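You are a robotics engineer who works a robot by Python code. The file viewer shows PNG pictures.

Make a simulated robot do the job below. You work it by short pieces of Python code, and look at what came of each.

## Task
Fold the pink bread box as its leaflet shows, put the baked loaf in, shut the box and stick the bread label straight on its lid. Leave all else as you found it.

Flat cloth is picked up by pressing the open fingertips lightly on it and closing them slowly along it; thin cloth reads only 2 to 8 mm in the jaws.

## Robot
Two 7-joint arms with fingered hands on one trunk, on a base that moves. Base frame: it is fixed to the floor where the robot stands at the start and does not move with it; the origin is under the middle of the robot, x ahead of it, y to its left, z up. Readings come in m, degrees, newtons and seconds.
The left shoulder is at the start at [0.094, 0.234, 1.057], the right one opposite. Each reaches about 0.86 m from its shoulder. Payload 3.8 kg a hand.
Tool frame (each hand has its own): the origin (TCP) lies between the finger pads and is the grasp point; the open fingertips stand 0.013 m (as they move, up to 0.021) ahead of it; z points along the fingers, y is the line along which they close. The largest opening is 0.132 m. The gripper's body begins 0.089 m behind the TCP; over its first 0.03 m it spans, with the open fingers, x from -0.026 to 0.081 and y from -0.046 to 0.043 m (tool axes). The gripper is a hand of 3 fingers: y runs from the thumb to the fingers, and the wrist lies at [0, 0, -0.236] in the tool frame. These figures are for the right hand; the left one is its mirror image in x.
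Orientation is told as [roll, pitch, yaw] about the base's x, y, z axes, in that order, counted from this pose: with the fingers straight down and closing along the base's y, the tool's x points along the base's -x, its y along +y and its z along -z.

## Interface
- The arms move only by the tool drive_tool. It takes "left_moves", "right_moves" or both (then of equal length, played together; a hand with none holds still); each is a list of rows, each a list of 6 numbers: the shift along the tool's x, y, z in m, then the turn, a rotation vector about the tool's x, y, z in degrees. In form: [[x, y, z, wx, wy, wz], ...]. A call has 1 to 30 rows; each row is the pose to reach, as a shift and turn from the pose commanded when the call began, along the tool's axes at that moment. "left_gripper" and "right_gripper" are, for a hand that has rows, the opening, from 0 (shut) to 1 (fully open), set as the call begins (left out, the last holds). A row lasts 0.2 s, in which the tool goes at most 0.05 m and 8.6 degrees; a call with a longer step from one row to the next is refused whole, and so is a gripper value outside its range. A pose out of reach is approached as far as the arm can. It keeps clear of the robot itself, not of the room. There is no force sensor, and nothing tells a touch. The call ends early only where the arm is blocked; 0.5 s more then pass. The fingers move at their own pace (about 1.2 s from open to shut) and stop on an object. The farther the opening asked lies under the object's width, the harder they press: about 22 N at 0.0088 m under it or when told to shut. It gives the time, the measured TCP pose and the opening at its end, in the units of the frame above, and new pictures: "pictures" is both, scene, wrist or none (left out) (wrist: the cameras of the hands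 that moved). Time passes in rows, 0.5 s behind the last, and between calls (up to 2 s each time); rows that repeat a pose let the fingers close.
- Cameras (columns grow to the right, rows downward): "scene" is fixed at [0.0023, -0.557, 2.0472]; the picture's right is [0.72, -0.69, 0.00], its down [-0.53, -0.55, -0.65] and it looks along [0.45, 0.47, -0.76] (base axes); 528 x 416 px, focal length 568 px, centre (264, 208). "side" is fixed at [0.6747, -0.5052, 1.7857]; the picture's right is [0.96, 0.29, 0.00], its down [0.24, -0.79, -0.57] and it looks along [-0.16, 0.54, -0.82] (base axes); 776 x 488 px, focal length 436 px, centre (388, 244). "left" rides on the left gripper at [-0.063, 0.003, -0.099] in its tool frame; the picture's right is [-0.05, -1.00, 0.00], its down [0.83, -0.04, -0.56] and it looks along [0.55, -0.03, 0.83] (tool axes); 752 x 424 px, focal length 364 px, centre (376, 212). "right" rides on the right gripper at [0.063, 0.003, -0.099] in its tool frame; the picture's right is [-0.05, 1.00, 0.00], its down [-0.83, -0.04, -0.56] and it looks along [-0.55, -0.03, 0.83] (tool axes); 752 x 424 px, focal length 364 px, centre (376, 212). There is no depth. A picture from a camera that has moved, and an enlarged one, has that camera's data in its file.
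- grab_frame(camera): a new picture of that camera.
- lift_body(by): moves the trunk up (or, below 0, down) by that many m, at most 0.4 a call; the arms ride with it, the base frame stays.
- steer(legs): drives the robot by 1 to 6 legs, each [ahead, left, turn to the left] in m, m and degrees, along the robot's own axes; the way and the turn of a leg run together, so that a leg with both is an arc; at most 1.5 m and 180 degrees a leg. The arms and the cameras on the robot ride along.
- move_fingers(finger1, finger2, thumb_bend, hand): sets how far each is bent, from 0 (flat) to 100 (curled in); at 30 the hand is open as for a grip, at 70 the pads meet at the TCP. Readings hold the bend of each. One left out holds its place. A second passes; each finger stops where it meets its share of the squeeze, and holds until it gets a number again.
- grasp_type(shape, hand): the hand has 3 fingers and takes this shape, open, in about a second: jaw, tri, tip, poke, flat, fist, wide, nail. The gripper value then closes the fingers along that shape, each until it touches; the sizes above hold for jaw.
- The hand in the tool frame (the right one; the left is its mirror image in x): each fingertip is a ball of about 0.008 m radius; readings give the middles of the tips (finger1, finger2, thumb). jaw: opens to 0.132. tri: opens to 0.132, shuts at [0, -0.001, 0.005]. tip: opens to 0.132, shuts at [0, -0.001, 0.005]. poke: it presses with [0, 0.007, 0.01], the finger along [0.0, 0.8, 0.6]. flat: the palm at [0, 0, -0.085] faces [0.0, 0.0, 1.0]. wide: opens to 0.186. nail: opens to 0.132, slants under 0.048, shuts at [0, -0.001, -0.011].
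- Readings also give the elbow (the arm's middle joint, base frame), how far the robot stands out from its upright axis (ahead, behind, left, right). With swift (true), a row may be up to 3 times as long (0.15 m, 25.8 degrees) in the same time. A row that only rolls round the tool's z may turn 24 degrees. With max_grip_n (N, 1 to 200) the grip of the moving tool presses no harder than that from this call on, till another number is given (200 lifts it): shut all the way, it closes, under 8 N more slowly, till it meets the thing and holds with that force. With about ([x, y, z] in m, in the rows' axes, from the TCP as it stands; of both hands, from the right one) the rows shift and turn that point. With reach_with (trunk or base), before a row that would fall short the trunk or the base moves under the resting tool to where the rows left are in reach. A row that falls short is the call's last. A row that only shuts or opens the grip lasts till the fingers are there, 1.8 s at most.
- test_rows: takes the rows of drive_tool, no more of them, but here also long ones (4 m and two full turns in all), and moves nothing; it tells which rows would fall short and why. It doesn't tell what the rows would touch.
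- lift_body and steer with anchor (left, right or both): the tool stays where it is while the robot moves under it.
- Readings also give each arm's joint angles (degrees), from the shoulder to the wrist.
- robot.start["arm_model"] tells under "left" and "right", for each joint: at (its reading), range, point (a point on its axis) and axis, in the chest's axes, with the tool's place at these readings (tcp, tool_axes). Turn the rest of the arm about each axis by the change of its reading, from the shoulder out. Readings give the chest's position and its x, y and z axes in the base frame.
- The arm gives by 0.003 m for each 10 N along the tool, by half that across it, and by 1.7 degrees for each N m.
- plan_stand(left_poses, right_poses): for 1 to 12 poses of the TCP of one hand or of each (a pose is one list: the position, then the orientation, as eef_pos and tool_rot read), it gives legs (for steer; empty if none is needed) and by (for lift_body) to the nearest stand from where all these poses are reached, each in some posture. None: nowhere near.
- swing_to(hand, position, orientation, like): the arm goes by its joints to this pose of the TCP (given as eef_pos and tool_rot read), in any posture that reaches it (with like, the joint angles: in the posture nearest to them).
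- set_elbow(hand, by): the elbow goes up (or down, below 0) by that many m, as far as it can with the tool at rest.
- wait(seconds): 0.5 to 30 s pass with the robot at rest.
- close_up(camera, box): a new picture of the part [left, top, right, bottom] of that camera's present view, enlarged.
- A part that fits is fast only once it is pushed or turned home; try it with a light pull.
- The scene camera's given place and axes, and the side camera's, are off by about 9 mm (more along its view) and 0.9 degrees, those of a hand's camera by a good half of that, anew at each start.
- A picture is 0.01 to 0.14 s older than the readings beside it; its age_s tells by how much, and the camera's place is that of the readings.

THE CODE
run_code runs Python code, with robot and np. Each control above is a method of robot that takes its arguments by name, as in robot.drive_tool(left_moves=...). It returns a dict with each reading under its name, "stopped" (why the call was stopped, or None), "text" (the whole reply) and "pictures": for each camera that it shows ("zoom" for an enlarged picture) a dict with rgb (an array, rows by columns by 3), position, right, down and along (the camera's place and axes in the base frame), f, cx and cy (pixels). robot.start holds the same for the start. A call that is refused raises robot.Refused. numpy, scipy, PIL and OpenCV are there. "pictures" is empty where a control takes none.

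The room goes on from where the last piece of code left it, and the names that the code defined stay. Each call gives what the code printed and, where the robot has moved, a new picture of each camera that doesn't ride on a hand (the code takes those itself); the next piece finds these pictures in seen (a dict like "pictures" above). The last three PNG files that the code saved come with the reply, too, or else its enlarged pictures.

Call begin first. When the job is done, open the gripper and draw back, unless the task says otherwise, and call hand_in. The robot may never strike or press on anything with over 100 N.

Request:
begin()

```text
The code runs in /workdir/runs/start0.
time_s: 0.0
left_eef_pos: [0.4389, 0.1819, 1.0514]
left_tool_rot: [-0.1, 0.0, 0.0]
left_finger_gap: 0.1319
left_shape: jaw
left_bend: [30.0, 30.0, 30.0]
left_fingertips: [[-0.0117, 0.0735, 0.0052], [0.0116, 0.0745, 0.0056], [-0.0002, -0.0739, 0.0042]]
left_joint angles: [123.4, 70.1, -51.2, 106.8, -65.3, 115.2, -16.8]
left_elbow: [0.3375, 0.4288, 1.149]
right_eef_pos: [0.3314, -0.1667, 1.0957]
right_tool_rot: [0.0, 0.0, 0.0]
right_finger_gap: 0.1318
right_shape: jaw
right_bend: [30.0, 30.0, 30.0]
right_fingertips: [[0.0122, 0.0742, 0.0049], [-0.0126, 0.0741, 0.0057], [-0.0001, -0.0753, 0.0037]]
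right_joint angles: [132.7, 72.2, -46.4, 118.7, 132.5, -115.2, 1.7]
right_elbow: [0.3187, -0.4303, 1.187]
trunk travel left (down, up): [-0.35, 0.132]
robot x, y, heading: [0.0002, 0.0018, 0.1]
stands out: [0.526, 0.28, 0.5, 0.502]
chest position: [0.0448, 0.0008, 1.0493]
chest axes: [[0.874, 0.0, -0.4859], [0.0, 1.0, 0.0], [0.4859, 0.0, 0.874]]
at 0 s; pictures: scene, side
```

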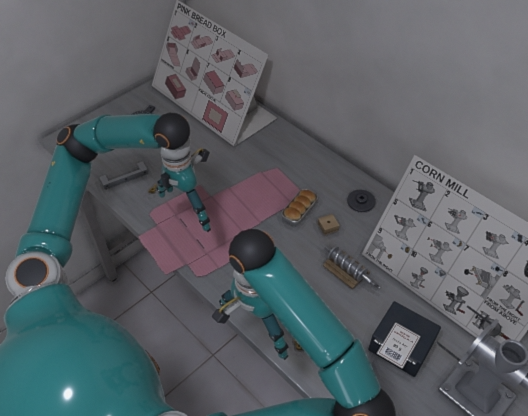

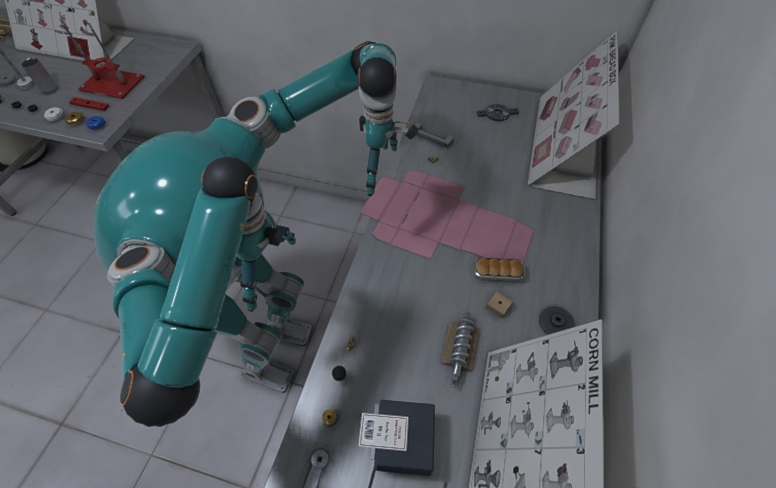

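```python
from PIL import Image
import json
def save(p,name):
    Image.fromarray(np.asarray(p['rgb']).astype(np.uint8)).save(name)
r=robot.close_up(camera='scene',box=[145,0,285,150]); save(r['pictures']['zoom'],'a.png'); print(r['pictures']['zoom']['rgb'].shape)
r=robot.close_up(camera='side',box=[350,150,550,300]); save(r['pictures']['zoom'],'b.png')
r=robot.close_up(camera='side',box=[510,20,640,200]); save(r['pictures']['zoom'],'c.png')
print(r['text'])
print(robot.start.keys())
print(json.dumps(robot.start['arm_model'],default=str))
```

```text
(416, 528, 3)
2.71 times; it has an f, cx and cy of its own
dict_keys(['stopped', 'text', 'time_s', 'left_eef_pos', 'left_tool_rot', 'left_finger_gap', 'left_shape', 'left_bend', 'left_fingertips', 'left_joint angles', 'left_elbow', 'right_eef_pos', 'right_tool_rot', 'right_finger_gap', 'right_shape', 'right_bend', 'right_fingertips', 'right_joint angles', 'right_elbow', 'trunk travel left (down, up)', 'robot x, y, heading', 'stands out', 'chest position', 'chest axes', 'pictures', 'arm_model'])
{"left": {"at": [123.37, 70.15, -51.2, 106.81, -65.33, 115.16, -16.77], "range": [[-66.0, 170.0], [-23.0, 147.0], [-147.0, 147.0], [2.0, 144.0], [-164.0, 164.0], [-115.0, 115.0], [-172.0, 172.0]], "point": [[0.02, 0.1739, 0.0], [0.037, 0.2336, 0.0302], [0.0857, 0.2978, 0.0836], [0.2044, 0.427, 0.2287], [0.2222, 0.3573, 0.2977], [0.2266, 0.182, 0.3987], [0.2534, 0.182, 0.3506]], "axis": [[0.0, -0.9553, -0.2955], [-0.55, -0.2468, 0.7978], [-0.5031, -0.6647, -0.5524], [0.8464, -0.2496, -0.4705], [-0.0219, 0.8664, -0.4989], [0.8369, 0.2889, 0.465], [-0.4858, 0.0003, 0.8741]], "slides": [false, false, false, false, false, false, false], "tcp": [0.3415, 0.1819, 0.1921], "tool_axes": [[-0.8741, -0.0004, -0.4858], [-0.0002, 1.0, -0.0005], [0.4858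, -0.0003, -0.8741]]}, "right": {"at": [132.74, 72.23, -46.42, 118.71, 132.55, -115.17, 1.67], "range": [[-66.0, 170.0], [-23.0, 147.0], [-147.0, 147.0], [2.0, 144.0], [-164.0, 164.0], [-115.0, 115.0], [-172.0, 172.0]], "point": [[0.02, -0.1739, 0.0], [0.035, -0.2328, 0.0327], [0.0757, -0.2974, 0.0921], [0.1697, -0.4285, 0.2526], [0.1583, -0.3503, 0.3134], [0.1117, -0.1673, 0.3861], [0.1384, -0.1672, 0.3381]], "axis": [[0.0, -0.9553, 0.2955], [0.6787, -0.217, -0.7016], [0.4208, -0.6681, 0.6137], [-0.9066, -0.3334, 0.2586], [-0.23, 0.9043, 0.3595], [0.8737, 0.0291, 0.4857], [0.4858, 0.0009, -0.8741]], "slides": [false, false, false, false, false, false, false], "tcp": [0.2265, -0.1671, 0.1796], "tool_axes": [[-0.8741, 0.0, -0.4858], [-0.0004, 1.0, 0.0007], [0.4858, 0.0009, -0.8741]]}}
at 0 s; pictures: a.png, b.png, c.png
```

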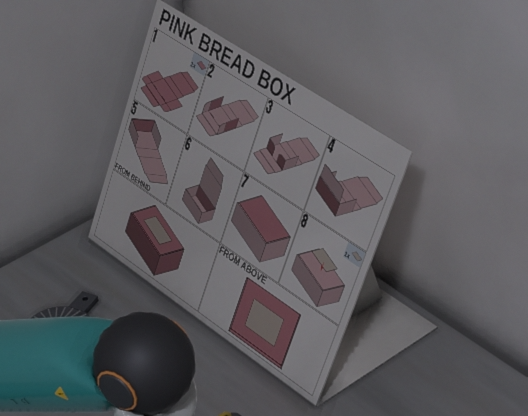

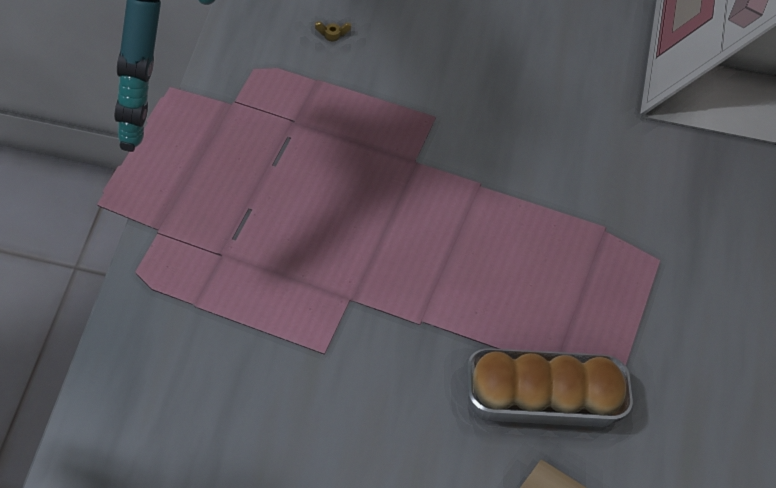

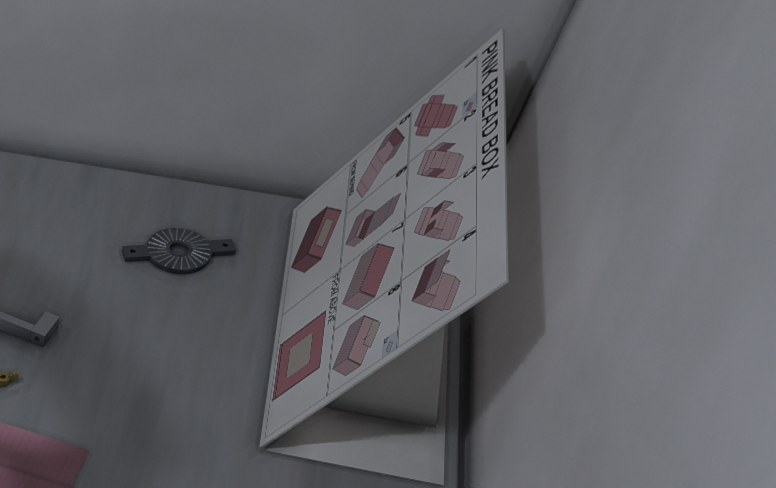

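```python
def zoom(cam,box,name=None,scale=1):
    r=robot.close_up(camera=cam,box=box); p=r['pictures']['zoom']
    if name:
        im=Image.fromarray(np.asarray(p['rgb']).astype(np.uint8))
        if scale!=1: im=im.resize((int(im.width*scale),int(im.height*scale)),Image.LANCZOS)
        im.save(name)
    return p
zoom('scene',[160,10,240,73],'a.png',2)
zoom('scene',[195,35,275,98],'b.png',2)
zoom('scene',[150,35,230,98],'c.png',2)
```

```text
at 0 s; pictures: a.png, b.png, c.png
```

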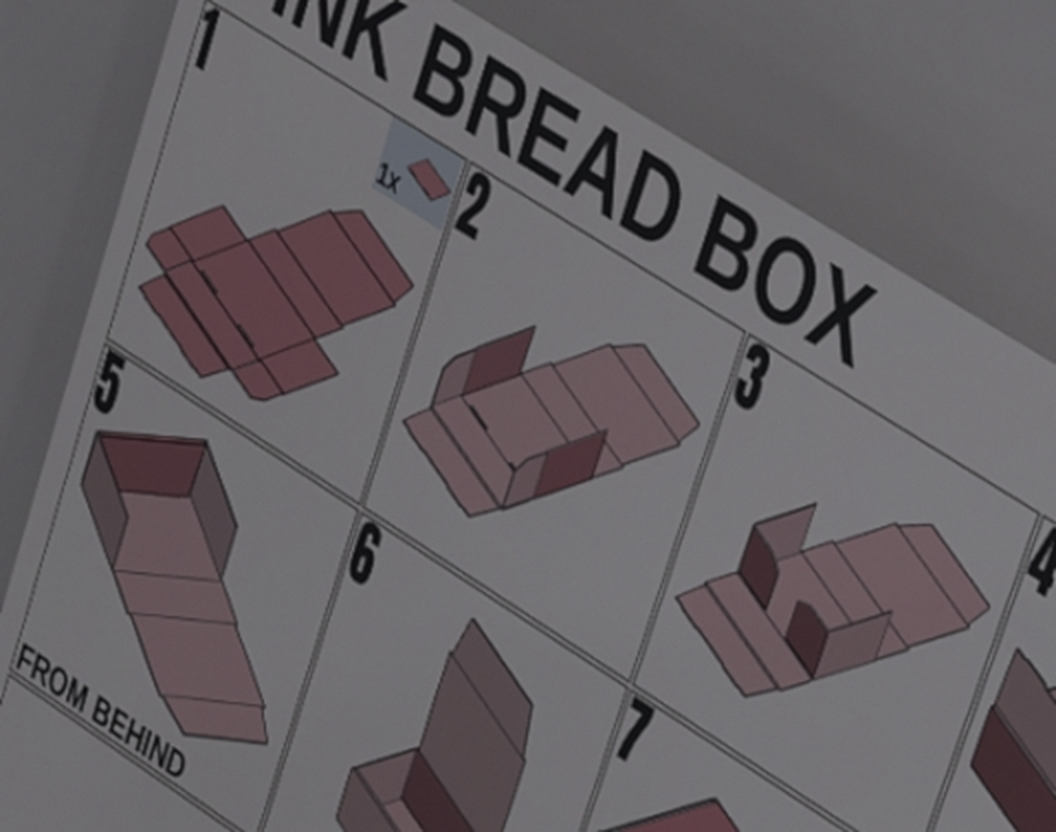

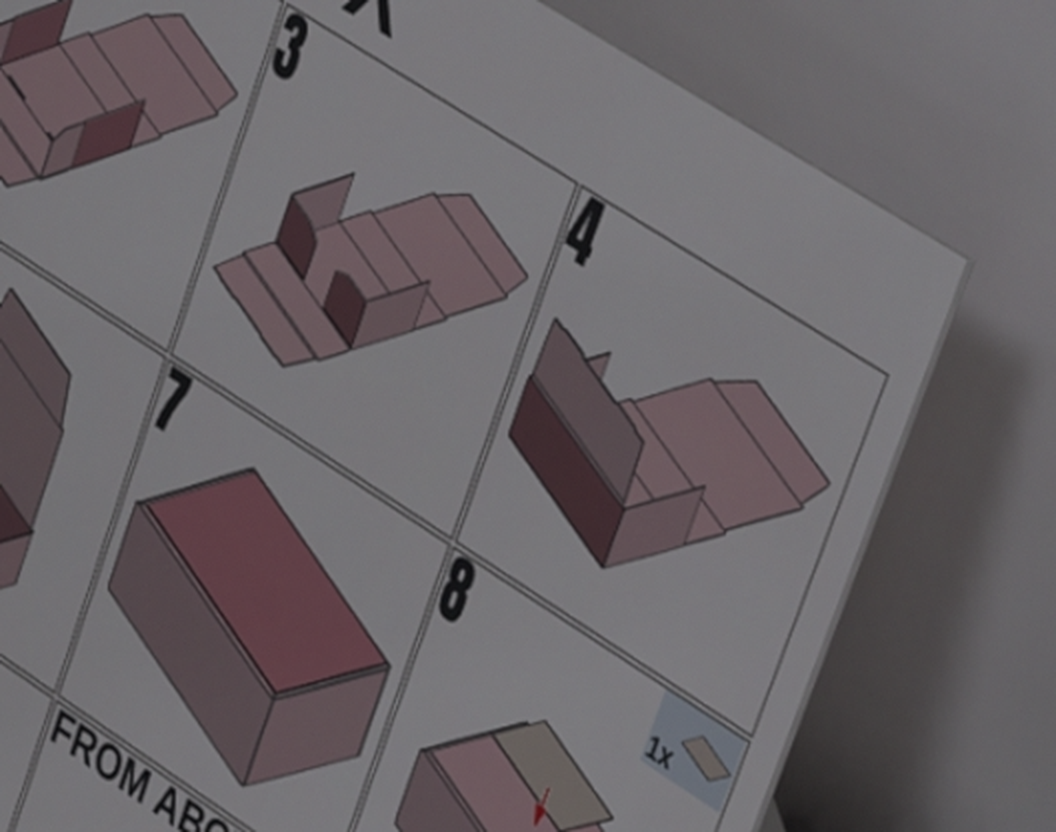

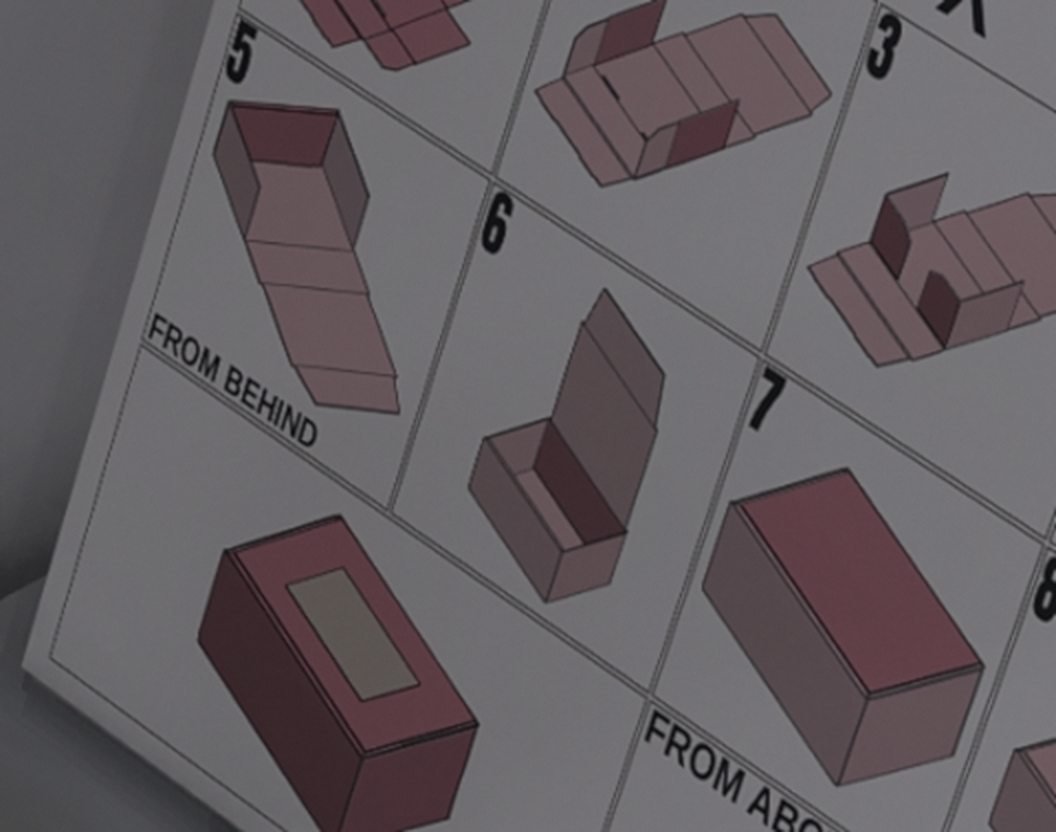

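```python
def grab(cam,name=None):
    r=robot.grab_frame(camera=cam); p=r['pictures'][cam]
    if name: save(p,name)
    return p
pl=grab('left','a.png'); pr=grab('right','b.png')
print({k:v for k,v in pl.items() if k!='rgb'})
zoom('side',[340,380,470,488],'c.png')
```

```text
{'position': array([0.501 , 0.1844, 1.1502]), 'right': array([ 5.100e-02, -9.987e-01,  1.000e-04]), 'down': array([-0.8299, -0.0423,  0.5563]), 'along': array([-0.5555, -0.0284, -0.8309]), 'f': 364.2, 'cx': 376.0, 'cy': 212.0, 'age_s': 0.048}
at 0 s; pictures: a.png, b.png, c.png
```

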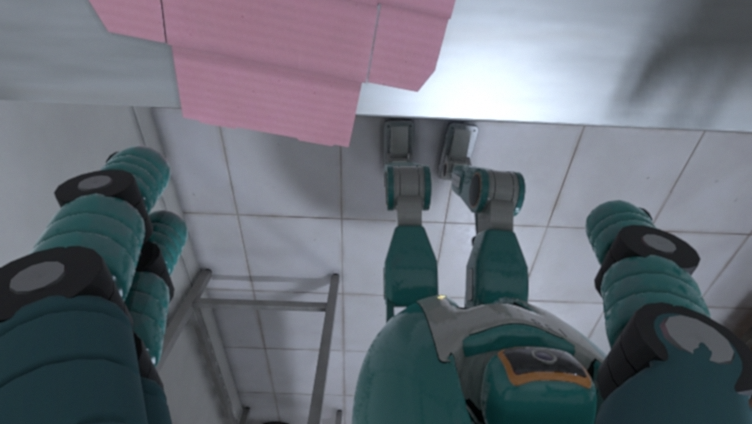

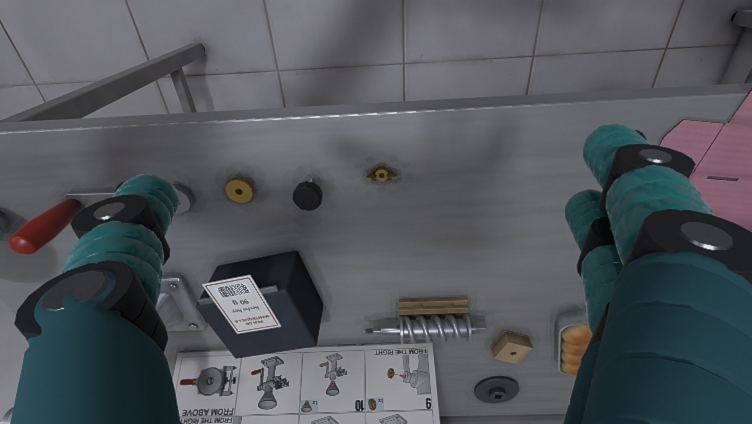

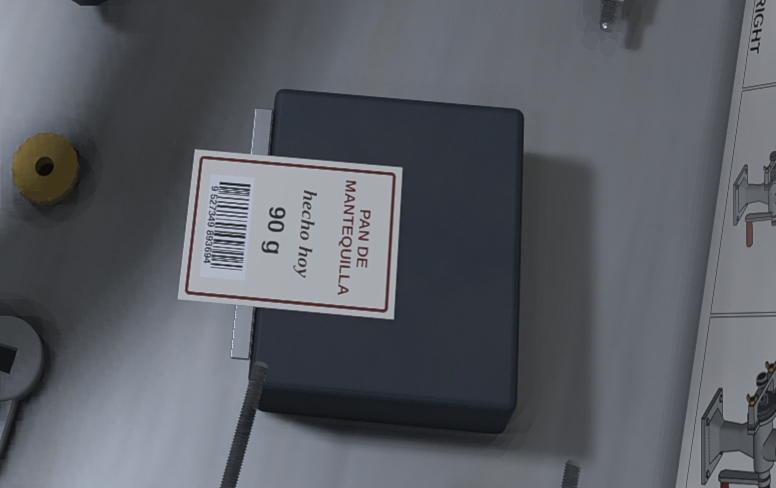

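```python
z1=zoom('side',[350,160,480,265],'a.png',1.5)
z2=zoom('side',[430,190,550,295],'b.png',1.5)
z3=zoom('scene',[255,160,345,235],'c.png',2)
for z in (z1,z2,z3): print({k:v for k,v in z.items() if k!='rgb'}, z['rgb'].shape)
```

```text
{'position': array([ 0.6747, -0.5052,  1.7857]), 'right': array([0.9582, 0.2862, 0.    ]), 'down': array([ 0.236 , -0.79  , -0.5658]), 'along': array([-0.162 ,  0.5421, -0.8245]), 'f': 2028.4, 'cx': 262.5, 'cy': 390.4, 'age_s': 0.084} (488, 776, 3)
{'position': array([ 0.6747, -0.5052,  1.7857]), 'right': array([0.9582, 0.2862, 0.    ]), 'down': array([ 0.236 , -0.79  , -0.5658]), 'along': array([-0.162 ,  0.5421, -0.8245]), 'f': 2028.4, 'cx': -86.1, 'cy': 251.0, 'age_s': 0.084} (488, 776, 3)
{'position': array([ 0.0023, -0.557 ,  2.0472]), 'right': array([ 0.7231, -0.6907,  0.    ]), 'down': array([-0.5268, -0.5515, -0.6468]), 'along': array([ 0.4468,  0.4677, -0.7626]), 'f': 3152.2, 'cx': 64.3, 'cy': 266.2, 'age_s': 0.126} (416, 528, 3)
at 0 s; pictures: a.png, b.png, c.png
```

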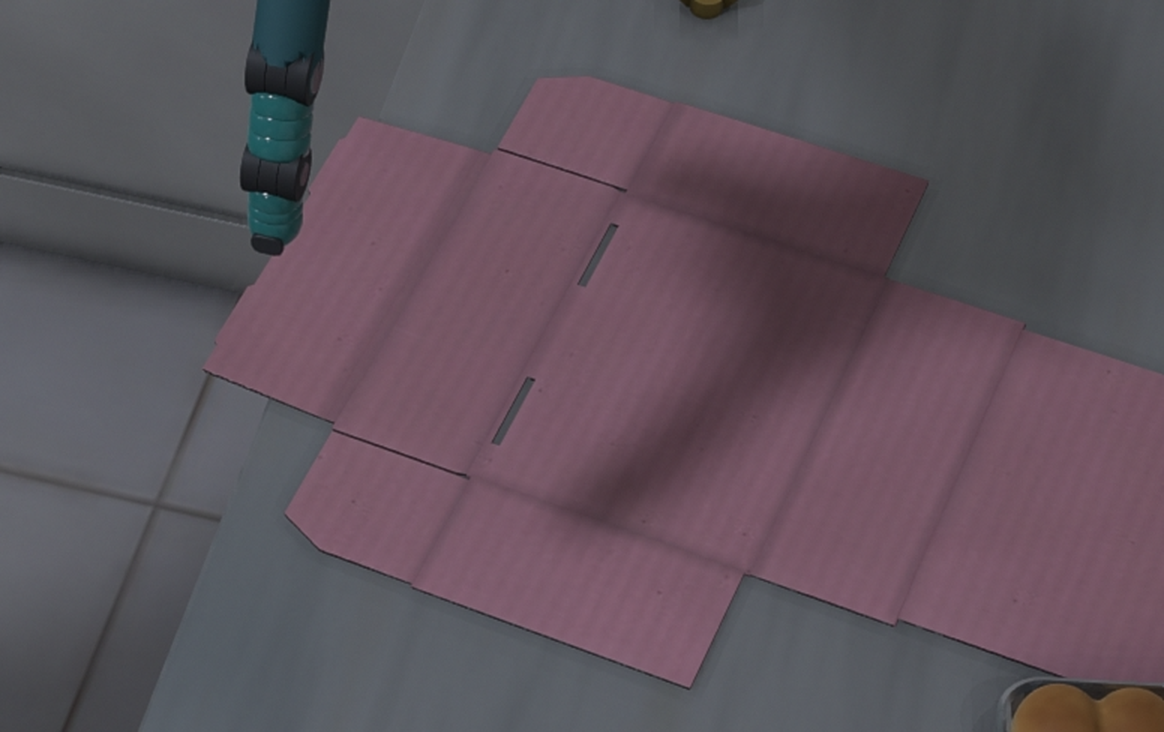

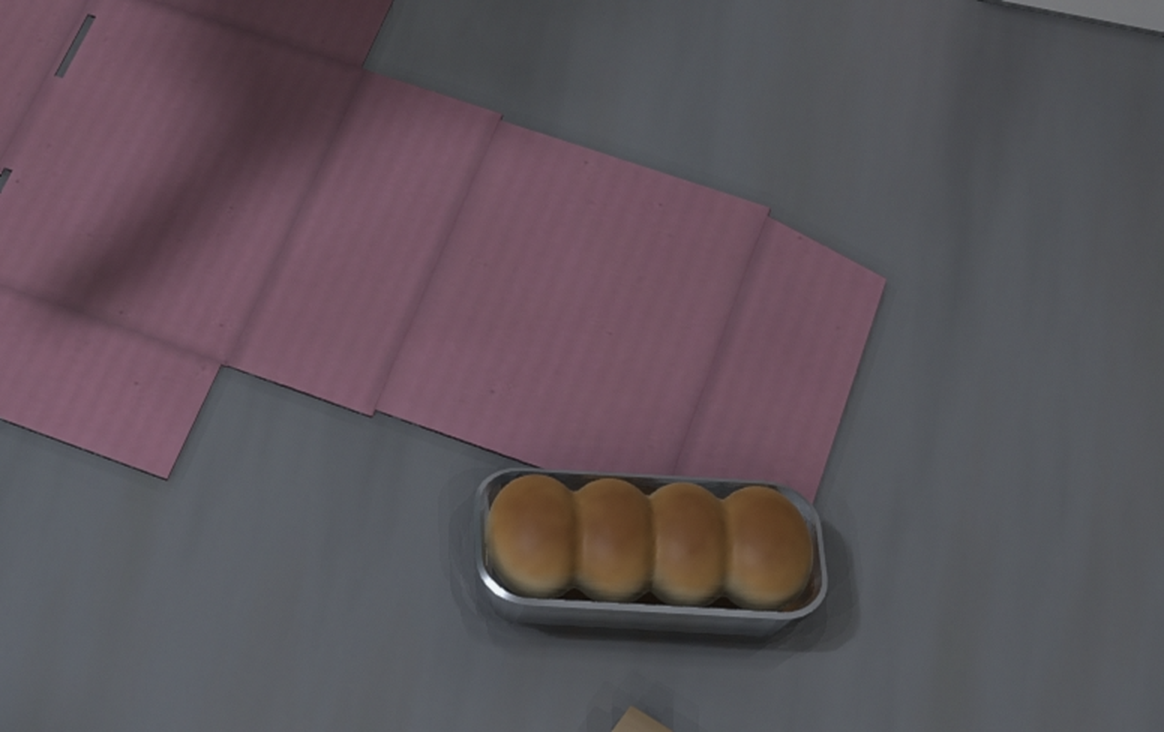

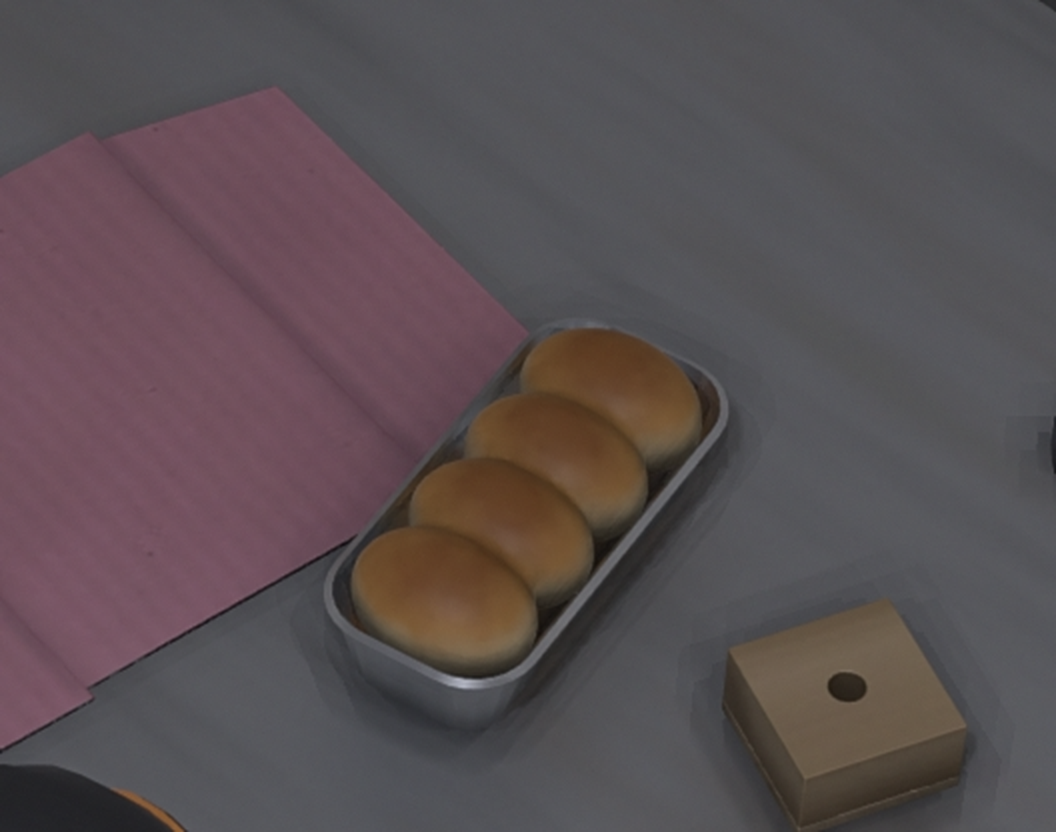

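```python
from scipy.spatial.transform import Rotation as Rot
np.set_printoptions(precision=4,suppress=True,linewidth=150)
def ray(p,u,v,s=1):
    u=u/s; v=v/s
    d=np.array(p['along'])+np.array(p['right'])*(u-p['cx'])/p['f']+np.array(p['down'])*(v-p['cy'])/p['f']
    return np.array(p['position']),d/np.linalg.norm(d)
def onz(p,u,v,z,s=1):
    o,d=ray(p,u,v,s); return o+d*(z-o[2])/d[2]
def tri(*rays):
    A=np.zeros((3,3));b=np.zeros(3)
    for o,d in rays:
        M=np.eye(3)-np.outer(d,d);A+=M;b+=M@o
    x=np.linalg.solve(A,b)
    return x,[float(np.linalg.norm(np.cross(x-o,d))) for o,d in rays]
def proj(p,X,s=1):
    d=np.asarray(X)-np.array(p['position']); z=d@np.array(p['along'])
    return np.stack([(p['cx']+p['f']*(d@np.array(p['right']))/z)*s,(p['cy']+p['f']*(d@np.array(p['down']))/z)*s],-1)
print(tri(ray(z2,886,280,1.5),ray(z3,277,87,2)))
print(tri(ray(z2,769,209,1.5),ray(z3,90,133,2)))
print(tri(ray(z2,373,415,1.5),ray(z3,93,700,2)))
print('left cam')
print(tri(ray(z1,205,371,1.5),ray(pl,349,146)))
print(tri(ray(z1,360,117,1.5),ray(pl,183,114)))
print(tri(ray(z1,286,514,1.5),ray(pl,418,91)))
print(tri(ray(z1,286,514,1.5),ray(pr,681,120)))
print(tri(ray(pl,418,91),ray(pr,681,120)))
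z4=zoom('scene',[130,170,260,285],'a.png',2)
```

```text
(array([0.8515, 0.2751, 0.8336]), [0.0015746893052079886, 0.0015746893052078989])
(array([0.8038, 0.2977, 0.8328]), [0.0014696243046179599, 0.001469624304617998])
(array([0.6734, 0.1595, 0.8282]), [0.0019201060340494184, 0.001920106034049214])
left cam
(array([0.3762, 0.2   , 0.8389]), [0.010981369970465426, 0.01098136997046539])
(array([0.4011, 0.3363, 0.8522]), [0.008955473233627453, 0.00895547323362746])
(array([0.4267, 0.144 , 0.8325]), [0.010947822479012766, 0.01094782247901253])
(array([0.4279, 0.1697, 0.7951]), [0.002168816362188528, 0.002168816362188503])
(array([0.4144, 0.1435, 0.8293]), [9.488669511341863e-05, 9.488669511344929e-05])
at 0 s; pictures: a.png
```

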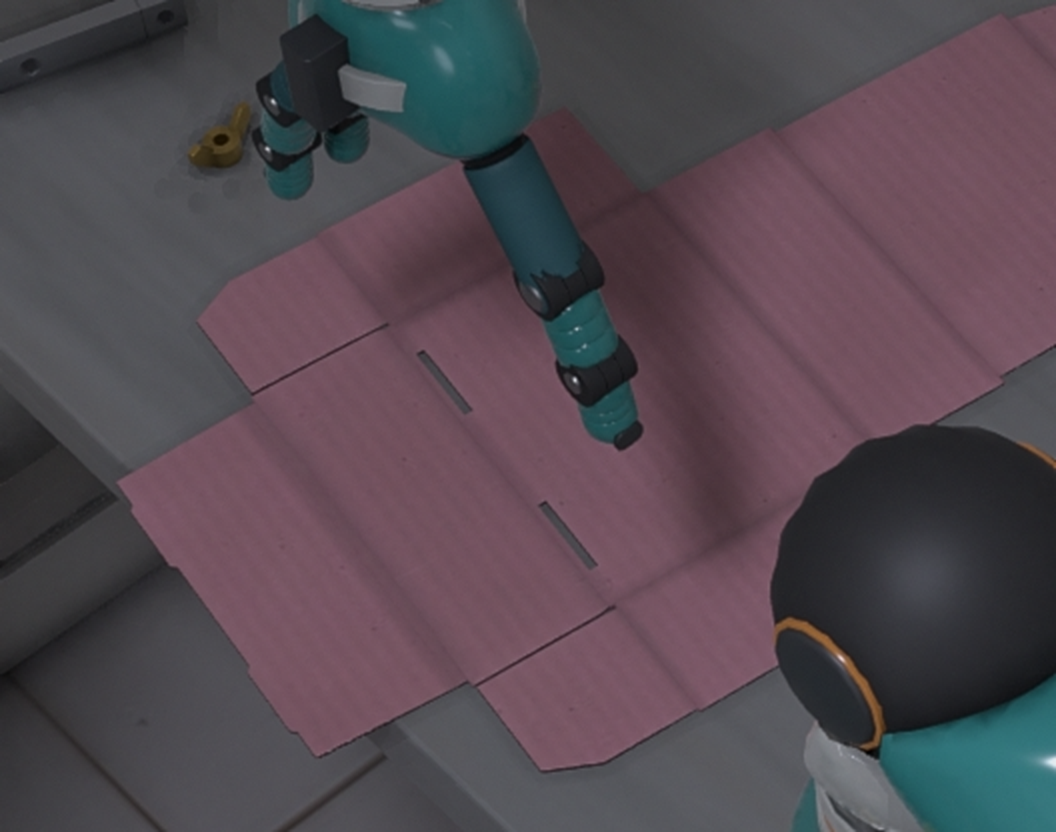

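```python
Z=0.83
side_pts={'roll_R':(205,371),'roll_L':(360,117),'front_top_R':(333,429),'front_top_L':(498,149),'base_FR':(469,476),'base_FL':(627,190),'base_BR':(745,573),'base_BL':(887,277),
'sideR_F':(412,586),'sideR_B':(690,687),'sideL_F':(673,102),'sideL_B':(928,181),'earR1':(286,514),'earR2':(320,549),'earL1':(537,79),'earL2':(585,76),'back_R':(896,625),'back_L':(1025,325),
'slotR1':(492,443),'slotR1b':(499,445),'slotR2':(527,377),'slotL1':(578,285),'slotL2':(611,224)}
S={k:onz(z1,*v,Z,1.5) for k,v in side_pts.items()}
for k,v in {'lid_L':(769,209),'tuck_L':(886,280),'tuck_L0':(768,217),'lidR0':(376,410),'lidL0':(500,121)}.items(): S[k]=onz(z2,*v,Z,1.5)
sc_pts={'roll_R':(318,757),'roll_L':(118,484),'front_top_R':(476,686),'front_top_L':(254,393),'base_FR':(613,607),'base_FL':(388,324),'base_BL':(642,191),'sideL_B':(565,108),'back_R':(1003,383),'back_L':(771,128),'earR1':(543,770),'earL1':(198,321),'lid_L':(1003,16)}
C={k:onz(z4,*v,Z,2) for k,v in sc_pts.items()}
for k in S: print(k,S[k][:2],C[k][:2] if k in C else '')
ex=S['base_BR']+S['base_BL']-S['base_FR']-S['base_FL']; ex/=np.linalg.norm(ex); ey=np.array([-ex[1],ex[0],0]); print(np.degrees(np.arctan2(ex[1],ex[0])))
O=(S['base_FR']+S['base_FL'])/2
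for k in S: print(k,np.round([(S[k]-O)@ex*1000,(S[k]-O)@ey*1000],1))
```

```text
roll_R [0.3847 0.2014] [0.3802 0.2011]
roll_L [0.4038 0.351 ] [0.4003 0.3495]
front_top_R [0.4425 0.1882] [0.4396 0.1863]
front_top_L [0.4651 0.3502] [0.4631 0.3495]
base_FR [0.5002 0.1813] [0.4974 0.1791]
base_FL [0.523  0.3434] [0.5208 0.3413]
base_BR [0.6138 0.1672] 
base_BL [0.6366 0.3278] [0.6355 0.3261]
sideR_F [0.4936 0.125 ] 
sideR_B [0.6058 0.1109] 
sideL_F [0.5295 0.3976] 
sideL_B [0.6426 0.3844] [0.6419 0.3815]
earR1 [0.4373 0.1434] [0.4342 0.142 ]
earR2 [0.4549 0.1314] 
earL1 [0.4703 0.394 ] [0.4688 0.393 ]
earL2 [0.4896 0.4016] 
back_R [0.6738 0.1602] [0.6717 0.157 ]
back_L [0.6951 0.3189] [0.6946 0.3161]
slotR1 [0.5045 0.1995] 
slotR1b [0.5074 0.1993] 
slotR2 [0.509  0.2353] 
slotL1 [0.5164 0.2875] 
slotL2 [0.5212 0.3232] 
lid_L [0.8046 0.302 ] [0.8045 0.2971]
tuck_L [0.8527 0.28  ] 
tuck_L0 [0.8048 0.2979] 
lidR0 [0.6743 0.1631] 
lidL0 [0.6948 0.316 ] 
-7.454005557305478
roll_R [-117.9  -76.9]
roll_L [-118.3   73.9]
front_top_R [-58.9 -82.5]
front_top_L [-57.5  81. ]
base_FR [ -0.8 -81.8]
base_FL [ 0.8 81.8]
base_BR [113.7 -81.1]
base_BL [115.4  81.1]
sideR_F [   0.  -138.5]
sideR_B [ 113. -138.]
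sideL_F [  0.3 136.5]
sideL_B [114.1 138. ]
earR1 [ -58.2 -127.5]
earR2 [ -39.2 -137.2]
earL1 [-58.  125.2]
earL2 [-39.8 135.2]
back_R [174.1 -80.3]
back_L [174.6  79.8]
slotR1 [  1.1 -63.3]
slotR1b [  4.  -63.1]
slotR2 [  0.9 -27.1]
slotL1 [ 1.5 25.5]
slotL2 [ 1.6 61.6]
lid_L [285.4  77.3]
tuck_L [335.9  61.7]
tuck_L0 [286.1  73.3]
lidR0 [174.2 -77.3]
lidL0 [174.7  76.9]
at 0 s; pictures: none, as the robot has not moved
```

```python
R0=np.diag([-1.,1.,-1.])
def rpy2R(rpy): return Rot.from_euler('xyz',rpy,degrees=True).as_matrix()@R0
def R2rpy(R): return Rot.from_matrix(R@R0.T).as_euler('xyz',degrees=True)
last=dict(robot.start)
CMD={}
def meas(h): return np.array(last[h+'_eef_pos'],float),rpy2R(last[h+'_tool_rot'])
def sync(h=None):
    for k in ([h] if h else ['left','right']): CMD[k]=meas(k)
sync()
def upd(r):
    for k,v in r.items():
        if k!='pictures': last[k]=v
    if r.get('stopped'): print('STOPPED:',r['stopped'])
    return r
def tips(h):
    p,R=meas(h); return p+np.array(last[h+'_fingertips'])@R.T
def status(hs=('left','right')):
    for h in hs:
        p,R=meas(h); cp,cR=CMD[h]
        print(h,p,last[h+'_tool_rot'],'err mm',np.round((p-cp)*1000,1),'deg',round(float(np.degrees(Rot.from_matrix(R@cR.T).magnitude())),1),'gap',last[h+'_finger_gap'],last[h+'_bend'],'q',last[h+'_joint angles'])
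def mkR(z,y):
    z=np.array(z,float);z/=np.linalg.norm(z);y=np.array(y,float);y-=z*(y@z);y/=np.linalg.norm(y)
    return np.stack([np.cross(y,z),y,z],1)
def interp(p0,Ra,p1,Rb,n):
    rv=Rot.from_matrix(Ra.T@Rb).as_rotvec()
    return [(p0+(p1-p0)*t,Ra@Rot.from_rotvec(rv*t).as_matrix()) for t in np.arange(1,n+1)/n]
def nsteps(p0,Ra,p1,Rb,step,ang):
    return max(1,int(np.ceil(np.linalg.norm(p1-p0)/step-1e-9)),int(np.ceil(np.degrees(Rot.from_matrix(Ra.T@Rb).magnitude())/ang-1e-9)))
def torows(h,poses):
    p0,Ra=CMD[h]
    return [[float(x) for x in np.r_[Ra.T@(p-p0),Rot.from_matrix(Ra.T@R).as_rotvec(degrees=True)]] for p,R in poses]
def play(paths,grips={},**kw):
    n=max(len(v) for v in paths.values())
    paths={h:list(v)+[v[-1]]*(n-len(v)) for h,v in paths.items()}
    r=None
    for i in range(0,n,30):
        a=dict(kw)
        for h,v in paths.items():
            a[h+'_moves']=torows(h,v[i:i+30])
            if h in grips and i==0: a[h+'_gripper']=float(grips[h])
        r=upd(robot.drive_tool(**a))
        if r.get('stopped'):
            print(r['text'][:600])
            for h in paths: sync(h)
            return r
        for h,v in paths.items(): CMD[h]=v[i:i+30][-1]
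    return r
def go(left=None,right=None,step=0.03,ang=7,grips={},**kw):
    tg={h:t for h,t in (('left',left),('right',right)) if t is not None}
    tg={h:(np.array(t[0],float) if t[0] is not None else CMD[h][0], t[1] if t[1] is not None else CMD[h][1]) for h,t in tg.items()}
    n=max(nsteps(*CMD[h],*t,step,ang) for h,t in tg.items())
    return play({h:interp(*CMD[h],*t,n) for h,t in tg.items()},grips,**kw)
def test(**tg):
    r=robot.test_rows(**{h+'_moves':torows(h,v) for h,v in tg.items()}); print(r['text'])
ps=robot.start['pictures']['side']; pc=robot.start['pictures']['scene']
print('wall/floor',onz(ps,300,186,0),onz(ps,355,200,0))
print('table corner',onz(ps,430,72,Z),onz(ps,265,487,Z),onz(ps,370,215,Z),onz(ps,600,300,Z))
print('other table',onz(ps,110,148,Z),onz(ps,203,42,Z))
print('leaflet',onz(ps,528,184,Z),onz(ps,540,97,Z),onz(ps,598,198,Z))
print('wingnut',onz(ps,433,159,Z),'bar',onz(ps,450,143,Z),onz(ps,410,130,Z),'wood',onz(ps,500,305,Z+.01),'auger',onz(ps,467,320,Z+.02),'wing2',onz(ps,350,343,Z))
print('loaf',tri(ray(z2,533,520,1.5),ray(z3,440,590,2)),tri(ray(z2,770,535,1.5),ray(z3,615,385,2)))
r=robot.test_rows(left_moves=[[0,0,0.2,0,0,0]]);print(r)
```

```text
wall/floor [-0.2466  0.8994  0.    ] [0.0738 0.8911 0.    ]
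table corner [0.416  0.8946 0.83  ] [ 0.4225 -0.4871  0.83  ] [0.4109 0.2026 0.83  ] [1.0303 0.1124 0.83  ]
other table [-0.4507  0.2232  0.83  ] [-0.4761  0.8307  0.83  ]
leaflet [0.8193 0.4452 0.83  ] [0.8138 0.8636 0.83  ] [1.0173 0.4483 0.83  ]
wingnut [0.5286 0.4655 0.83  ] bar [0.5638 0.5498 0.83  ] [0.4271 0.5722 0.83  ] wood [0.7971 0.0235 0.84  ] auger [ 0.728  -0.0426  0.85  ] wing2 [ 0.4822 -0.1662  0.83  ]
loaf (array([0.7364, 0.1032, 0.8683]), [0.002446695420435857, 0.0024466954204355783]) (array([0.8176, 0.1216, 0.8662]), [0.003065776375631566, 0.0030657763756316387])
{'stopped': None, 'text': 'every row is in reach\nleft fingertips at the last pose, as now bent (base frame): [[0.45, 0.256, 0.846], [0.426, 0.256, 0.846], [0.438, 0.107, 0.847]]', 'every row is in reach': '', 'left fingertips at the last pose, as now bent (base frame)': [[0.45, 0.256, 0.846], [0.426, 0.256, 0.846], [0.438, 0.107, 0.847]], 'pictures': {}}
at 0 s; pictures: scene, side
```

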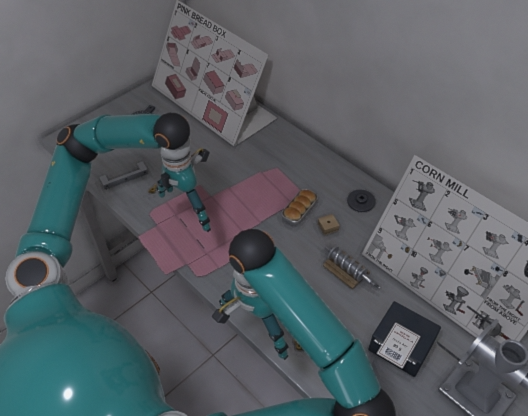

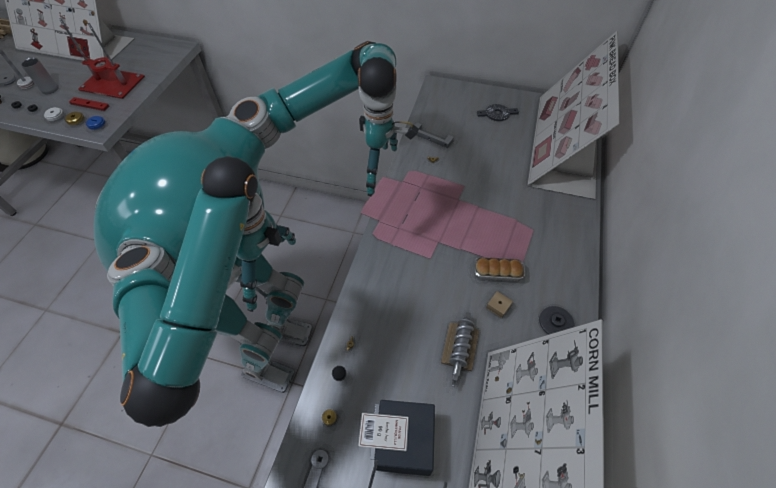

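```python
def shape(h,s): 
    r=upd(robot.grasp_type(shape=s,hand=h)); return r
def grip(h,g,n=1,**kw): return play({h:[CMD[h]]*n},{h:g},**kw)
def fing(h,f1=None,f2=None,th=None):
    a={k:v for k,v in (('finger1',f1),('finger2',f2),('thumb_bend',th)) if v is not None}
    return upd(robot.move_fingers(hand=h,**a))
def ft(h): print(last[h+'_shape'],last[h+'_finger_gap'],last[h+'_bend'],np.round(np.array(last[h+'_fingertips'])*1000,1).tolist())
ims=[]
def snap():
    p=zoom('scene',[135,150,240,240]); ims.append(p['rgb'])
for s in ['nail']:
    shape('left',s); ft('left'); snap()
    for g in [0.6,0.36,0.2,0.1,0]:
        grip('left',g,2); ft('left'); 
        if g in (0.36,0.1,0): snap()
def mosaic(ims,name,cols=2):
    h=max(i.shape[0] for i in ims);w=max(i.shape[1] for i in ims)
    rows=(len(ims)+cols-1)//cols; M=np.zeros((rows*h,cols*w,3),np.uint8)
    for k,i in enumerate(ims): M[k//cols*h:k//cols*h+i.shape[0],k%cols*w:k%cols*w+i.shape[1]]=i
    Image.fromarray(M).save(name)
mosaic(ims,'a.png')
grab('left','b.png')
```

```text
nail 0.1319 [30.0, 30.0, 30.0] [[-11.7, 73.5, 5.2], [11.6, 74.5, 5.6], [-0.2, -73.9, 4.2]]
nail 0.0773 [46.0, 46.0, 47.0] [[-12.1, 46.5, 4.5], [12.2, 46.7, 5.8], [0.4, -47.7, 3.6]]
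nail 0.0483 [59.0, 59.0, 42.0] [[-12.3, 32.5, -11.1], [11.8, 32.2, -10.7], [0.0, -33.4, -10.9]]
nail 0.0252 [68.0, 68.0, 51.0] [[-11.7, 19.9, -10.6], [12.2, 19.5, -11.5], [0.6, -21.9, -12.2]]
nail 0.013 [72.0, 72.0, 56.0] [[-12.1, 13.7, -11.3], [12.2, 13.5, -10.9], [-0.5, -15.3, -12.4]]
nail 0.0 [78.0, 78.0, 90.0] [[-12.2, 2.1, -13.0], [11.4, 1.6, -12.8], [-0.7, -2.8, -15.0]]
at 10 s; pictures: scene, side, a.png, b.png
```

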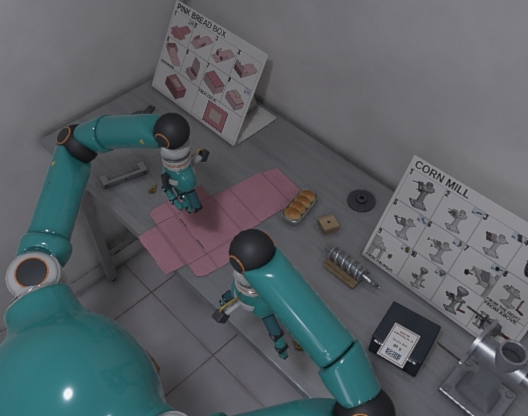

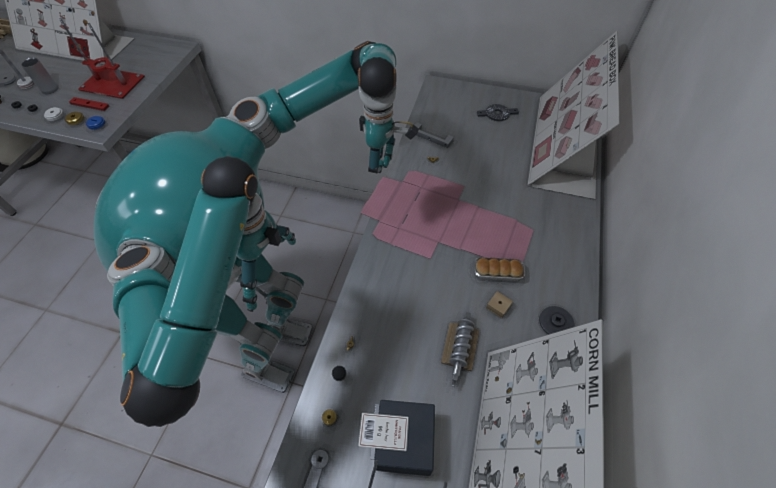

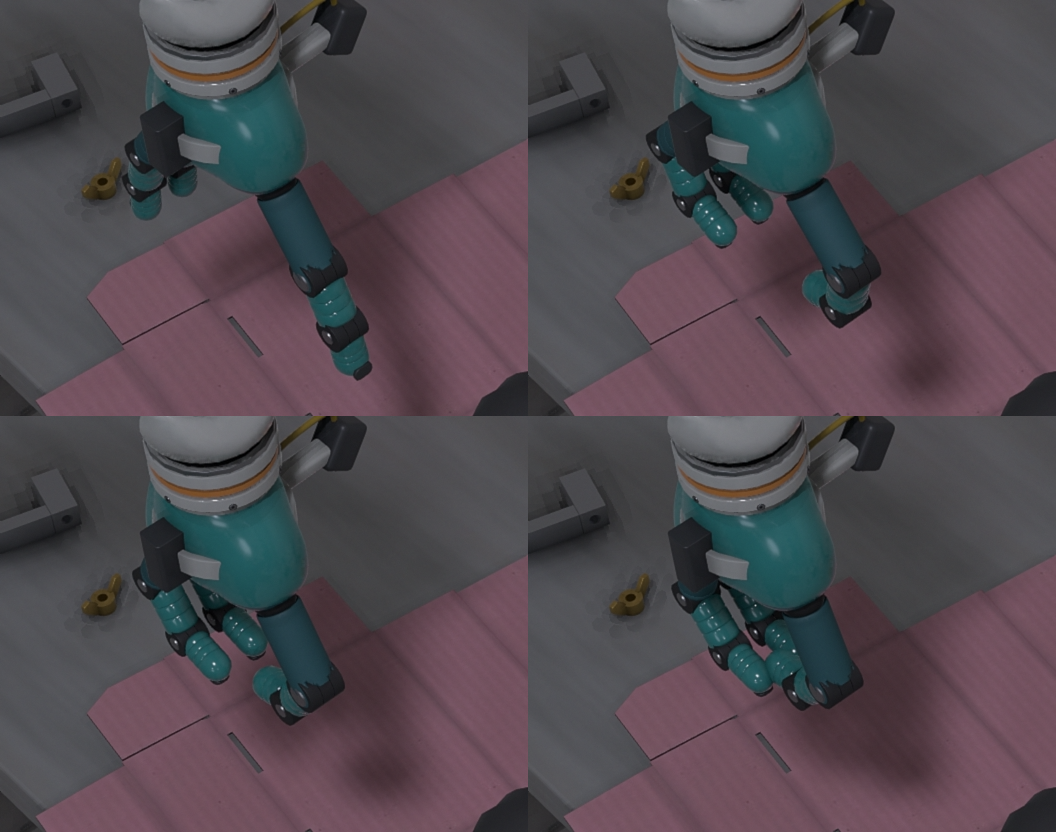

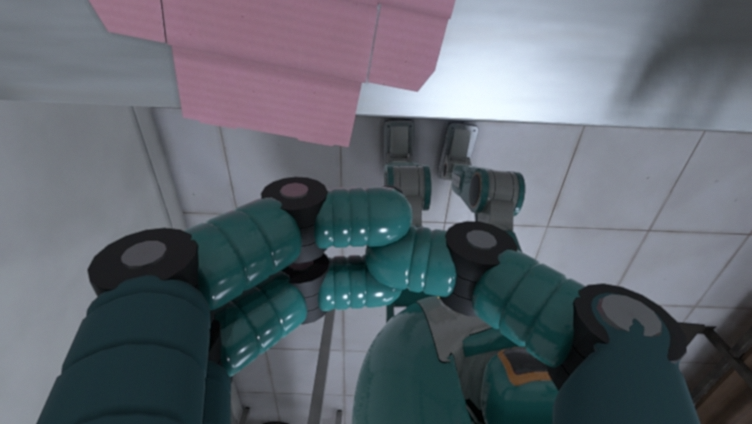

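```python
shape('left','jaw')
r=upd(robot.steer(legs=[[0,0.2,0]])); print(r['text']); sync()
```

```text
time_s: 15.5
left_eef_pos: [0.4396, 0.3842, 1.0519]
left_tool_rot: [-0.1, 0.0, -0.1]
left_finger_gap: 0.1316
left_shape: jaw
left_bend: [30.0, 30.0, 28.0]
left_fingertips: [[-0.0122, 0.0737, 0.005], [0.0124, 0.0742, 0.0053], [0.0001, -0.0756, 0.0034]]
left_joint angles: [123.4, 70.2, -51.2, 106.8, -65.3, 115.2, -16.8]
left_elbow: [0.3382, 0.6312, 1.1471]
right_eef_pos: [0.3321, 0.0358, 1.0958]
right_tool_rot: [0.0, 0.0, -0.1]
right_finger_gap: 0.1318
right_shape: jaw
right_bend: [30.0, 30.0, 30.0]
right_fingertips: [[0.0122, 0.0742, 0.0049], [-0.0126, 0.0741, 0.0057], [-0.0001, -0.0753, 0.0037]]
right_joint angles: [132.7, 72.2, -46.4, 118.7, 132.5, -115.2, 1.7]
right_elbow: [0.3164, -0.2265, 1.1869]
trunk travel left (down, up): [-0.35, 0.132]
robot x, y, heading: [-0.0004, 0.2028, -0.3]
stands out: [0.526, 0.28, 0.5, 0.502]
chest position: [0.0458, 0.2039, 1.049]
chest axes: [[0.874, -0.0028, -0.4859], [0.0031, 1.0, -0.0003], [0.4859, -0.0012, 0.874]]
at 16 s; pictures: scene, side
```

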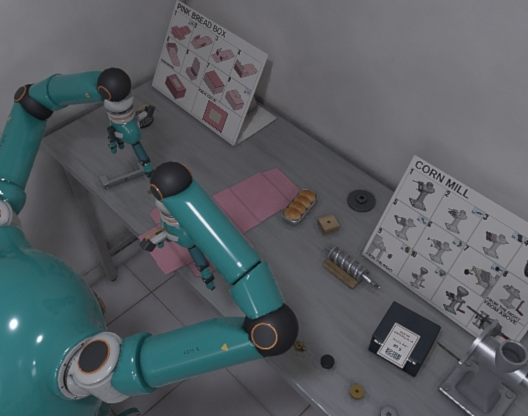

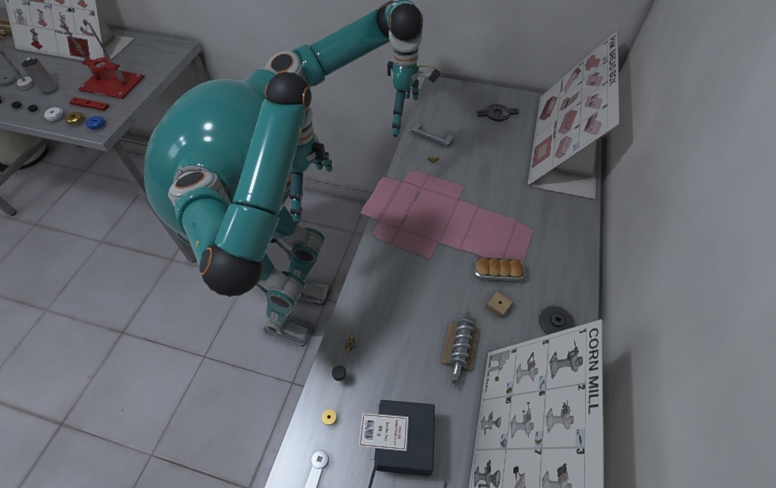

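```python
RL=rpy2R([0,0,90]); RR=mkR([0,0.75,-0.66],[-1,0,0])
test(left=[(np.array([0.48,0.34,0.98]),RL)],right=[(np.array([0.48,0.21,0.98]),RR)])
```

```text
every row is in reach
left fingertips at the last pose, as now bent (base frame): [[0.406, 0.352, 0.974], [0.406, 0.328, 0.974], [0.555, 0.34, 0.975]]
right fingertips at the last pose, as now bent (base frame): [[0.406, 0.206, 0.968], [0.406, 0.221, 0.986], [0.555, 0.213, 0.978]]
at 16 s; pictures: scene, side
```

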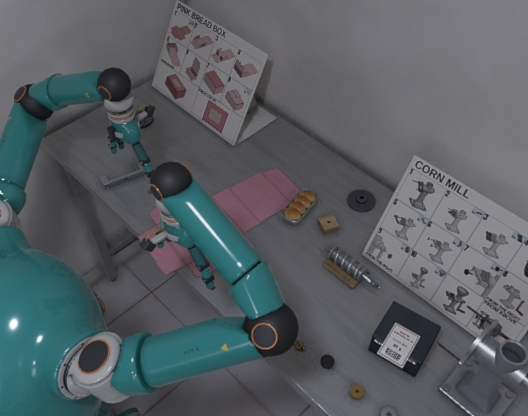

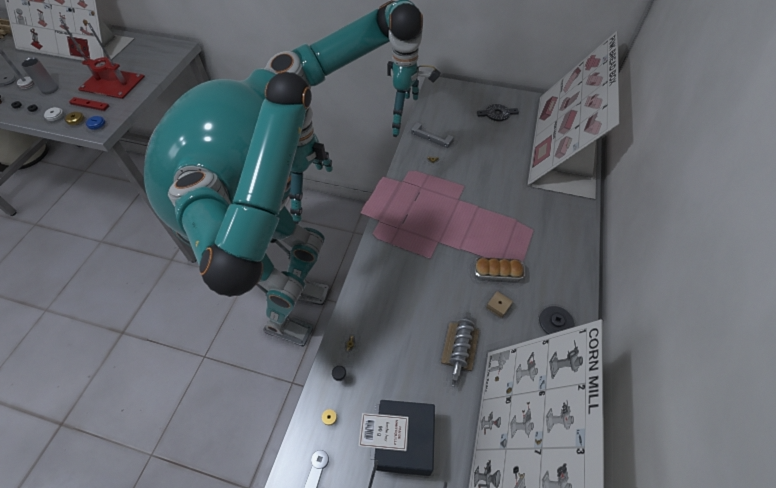

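```python
go(left=([0.48,0.36,0.98],RL),right=([0.48,0.22,0.96],RR)); status()
PH={}
ims=[]
def snap(k):
    p=grab('right'); PH[k]=(p,meas('left'),np.array(last['left_fingertips'])); ims.append(p['rgb']); print(k,end=' '); ft('left')
snap('jaw1')
grip('left',0.3,4); snap('jaw.3')
grip('left',0,2); snap('jaw0')
shape('left','nail'); grip('left',0.33,4); snap('nail.33')
shape('left','poke'); snap('poke')
shape('left','flat'); snap('flat')
mosaic(ims,'a.png')
```

```text
left [0.4809 0.3606 0.979 ] [0.5, -0.1, 89.8] err mm [ 0.9  0.6 -1. ] deg 0.5 gap 0.1316 [30.0, 30.0, 28.0] q [132.3, 69.9, -78.3, 105.2, -67.9, 96.1, 65.9]
right [0.4785 0.2198 0.9597] [0.2, -48.8, 90.1] err mm [-1.5 -0.2 -0.3] deg 0.3 gap 0.1318 [30.0, 30.0, 30.0] q [93.2, 57.7, -41.0, 110.6, 104.2, -65.8, -110.2]
jaw1 jaw 0.1316 [30.0, 30.0, 28.0] [[-12.2, 73.7, 5.0], [12.4, 74.2, 5.3], [0.1, -75.6, 3.4]]
jaw.3 jaw 0.0389 [58.0, 58.0, 58.0] [[-11.4, 27.2, 5.1], [12.4, 27.0, 5.5], [0.5, -29.1, 4.1]]
jaw0 jaw 0.0 [73.0, 73.0, 71.0] [[-11.9, 2.2, 4.2], [12.3, 2.5, 4.0], [0.4, -2.8, 2.1]]
nail.33 nail 0.041 [61.0, 61.0, 42.0] [[-12.4, 29.2, -11.0], [11.3, 30.1, -11.0], [0.3, -31.6, -12.0]]
poke poke 0.0002 [73.0, 73.0, 100.0] [[-12.0, 14.6, -17.8], [12.2, 14.4, -18.0], [-0.1, 27.1, -12.8]]
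flat flat 0.0002 [63.0, 65.0, 16.0] [[-11.8, 11.5, 13.7], [11.9, 10.2, 13.3], [-0.5, 19.8, 2.9]]
at 30 s; pictures: scene, side, a.png
```

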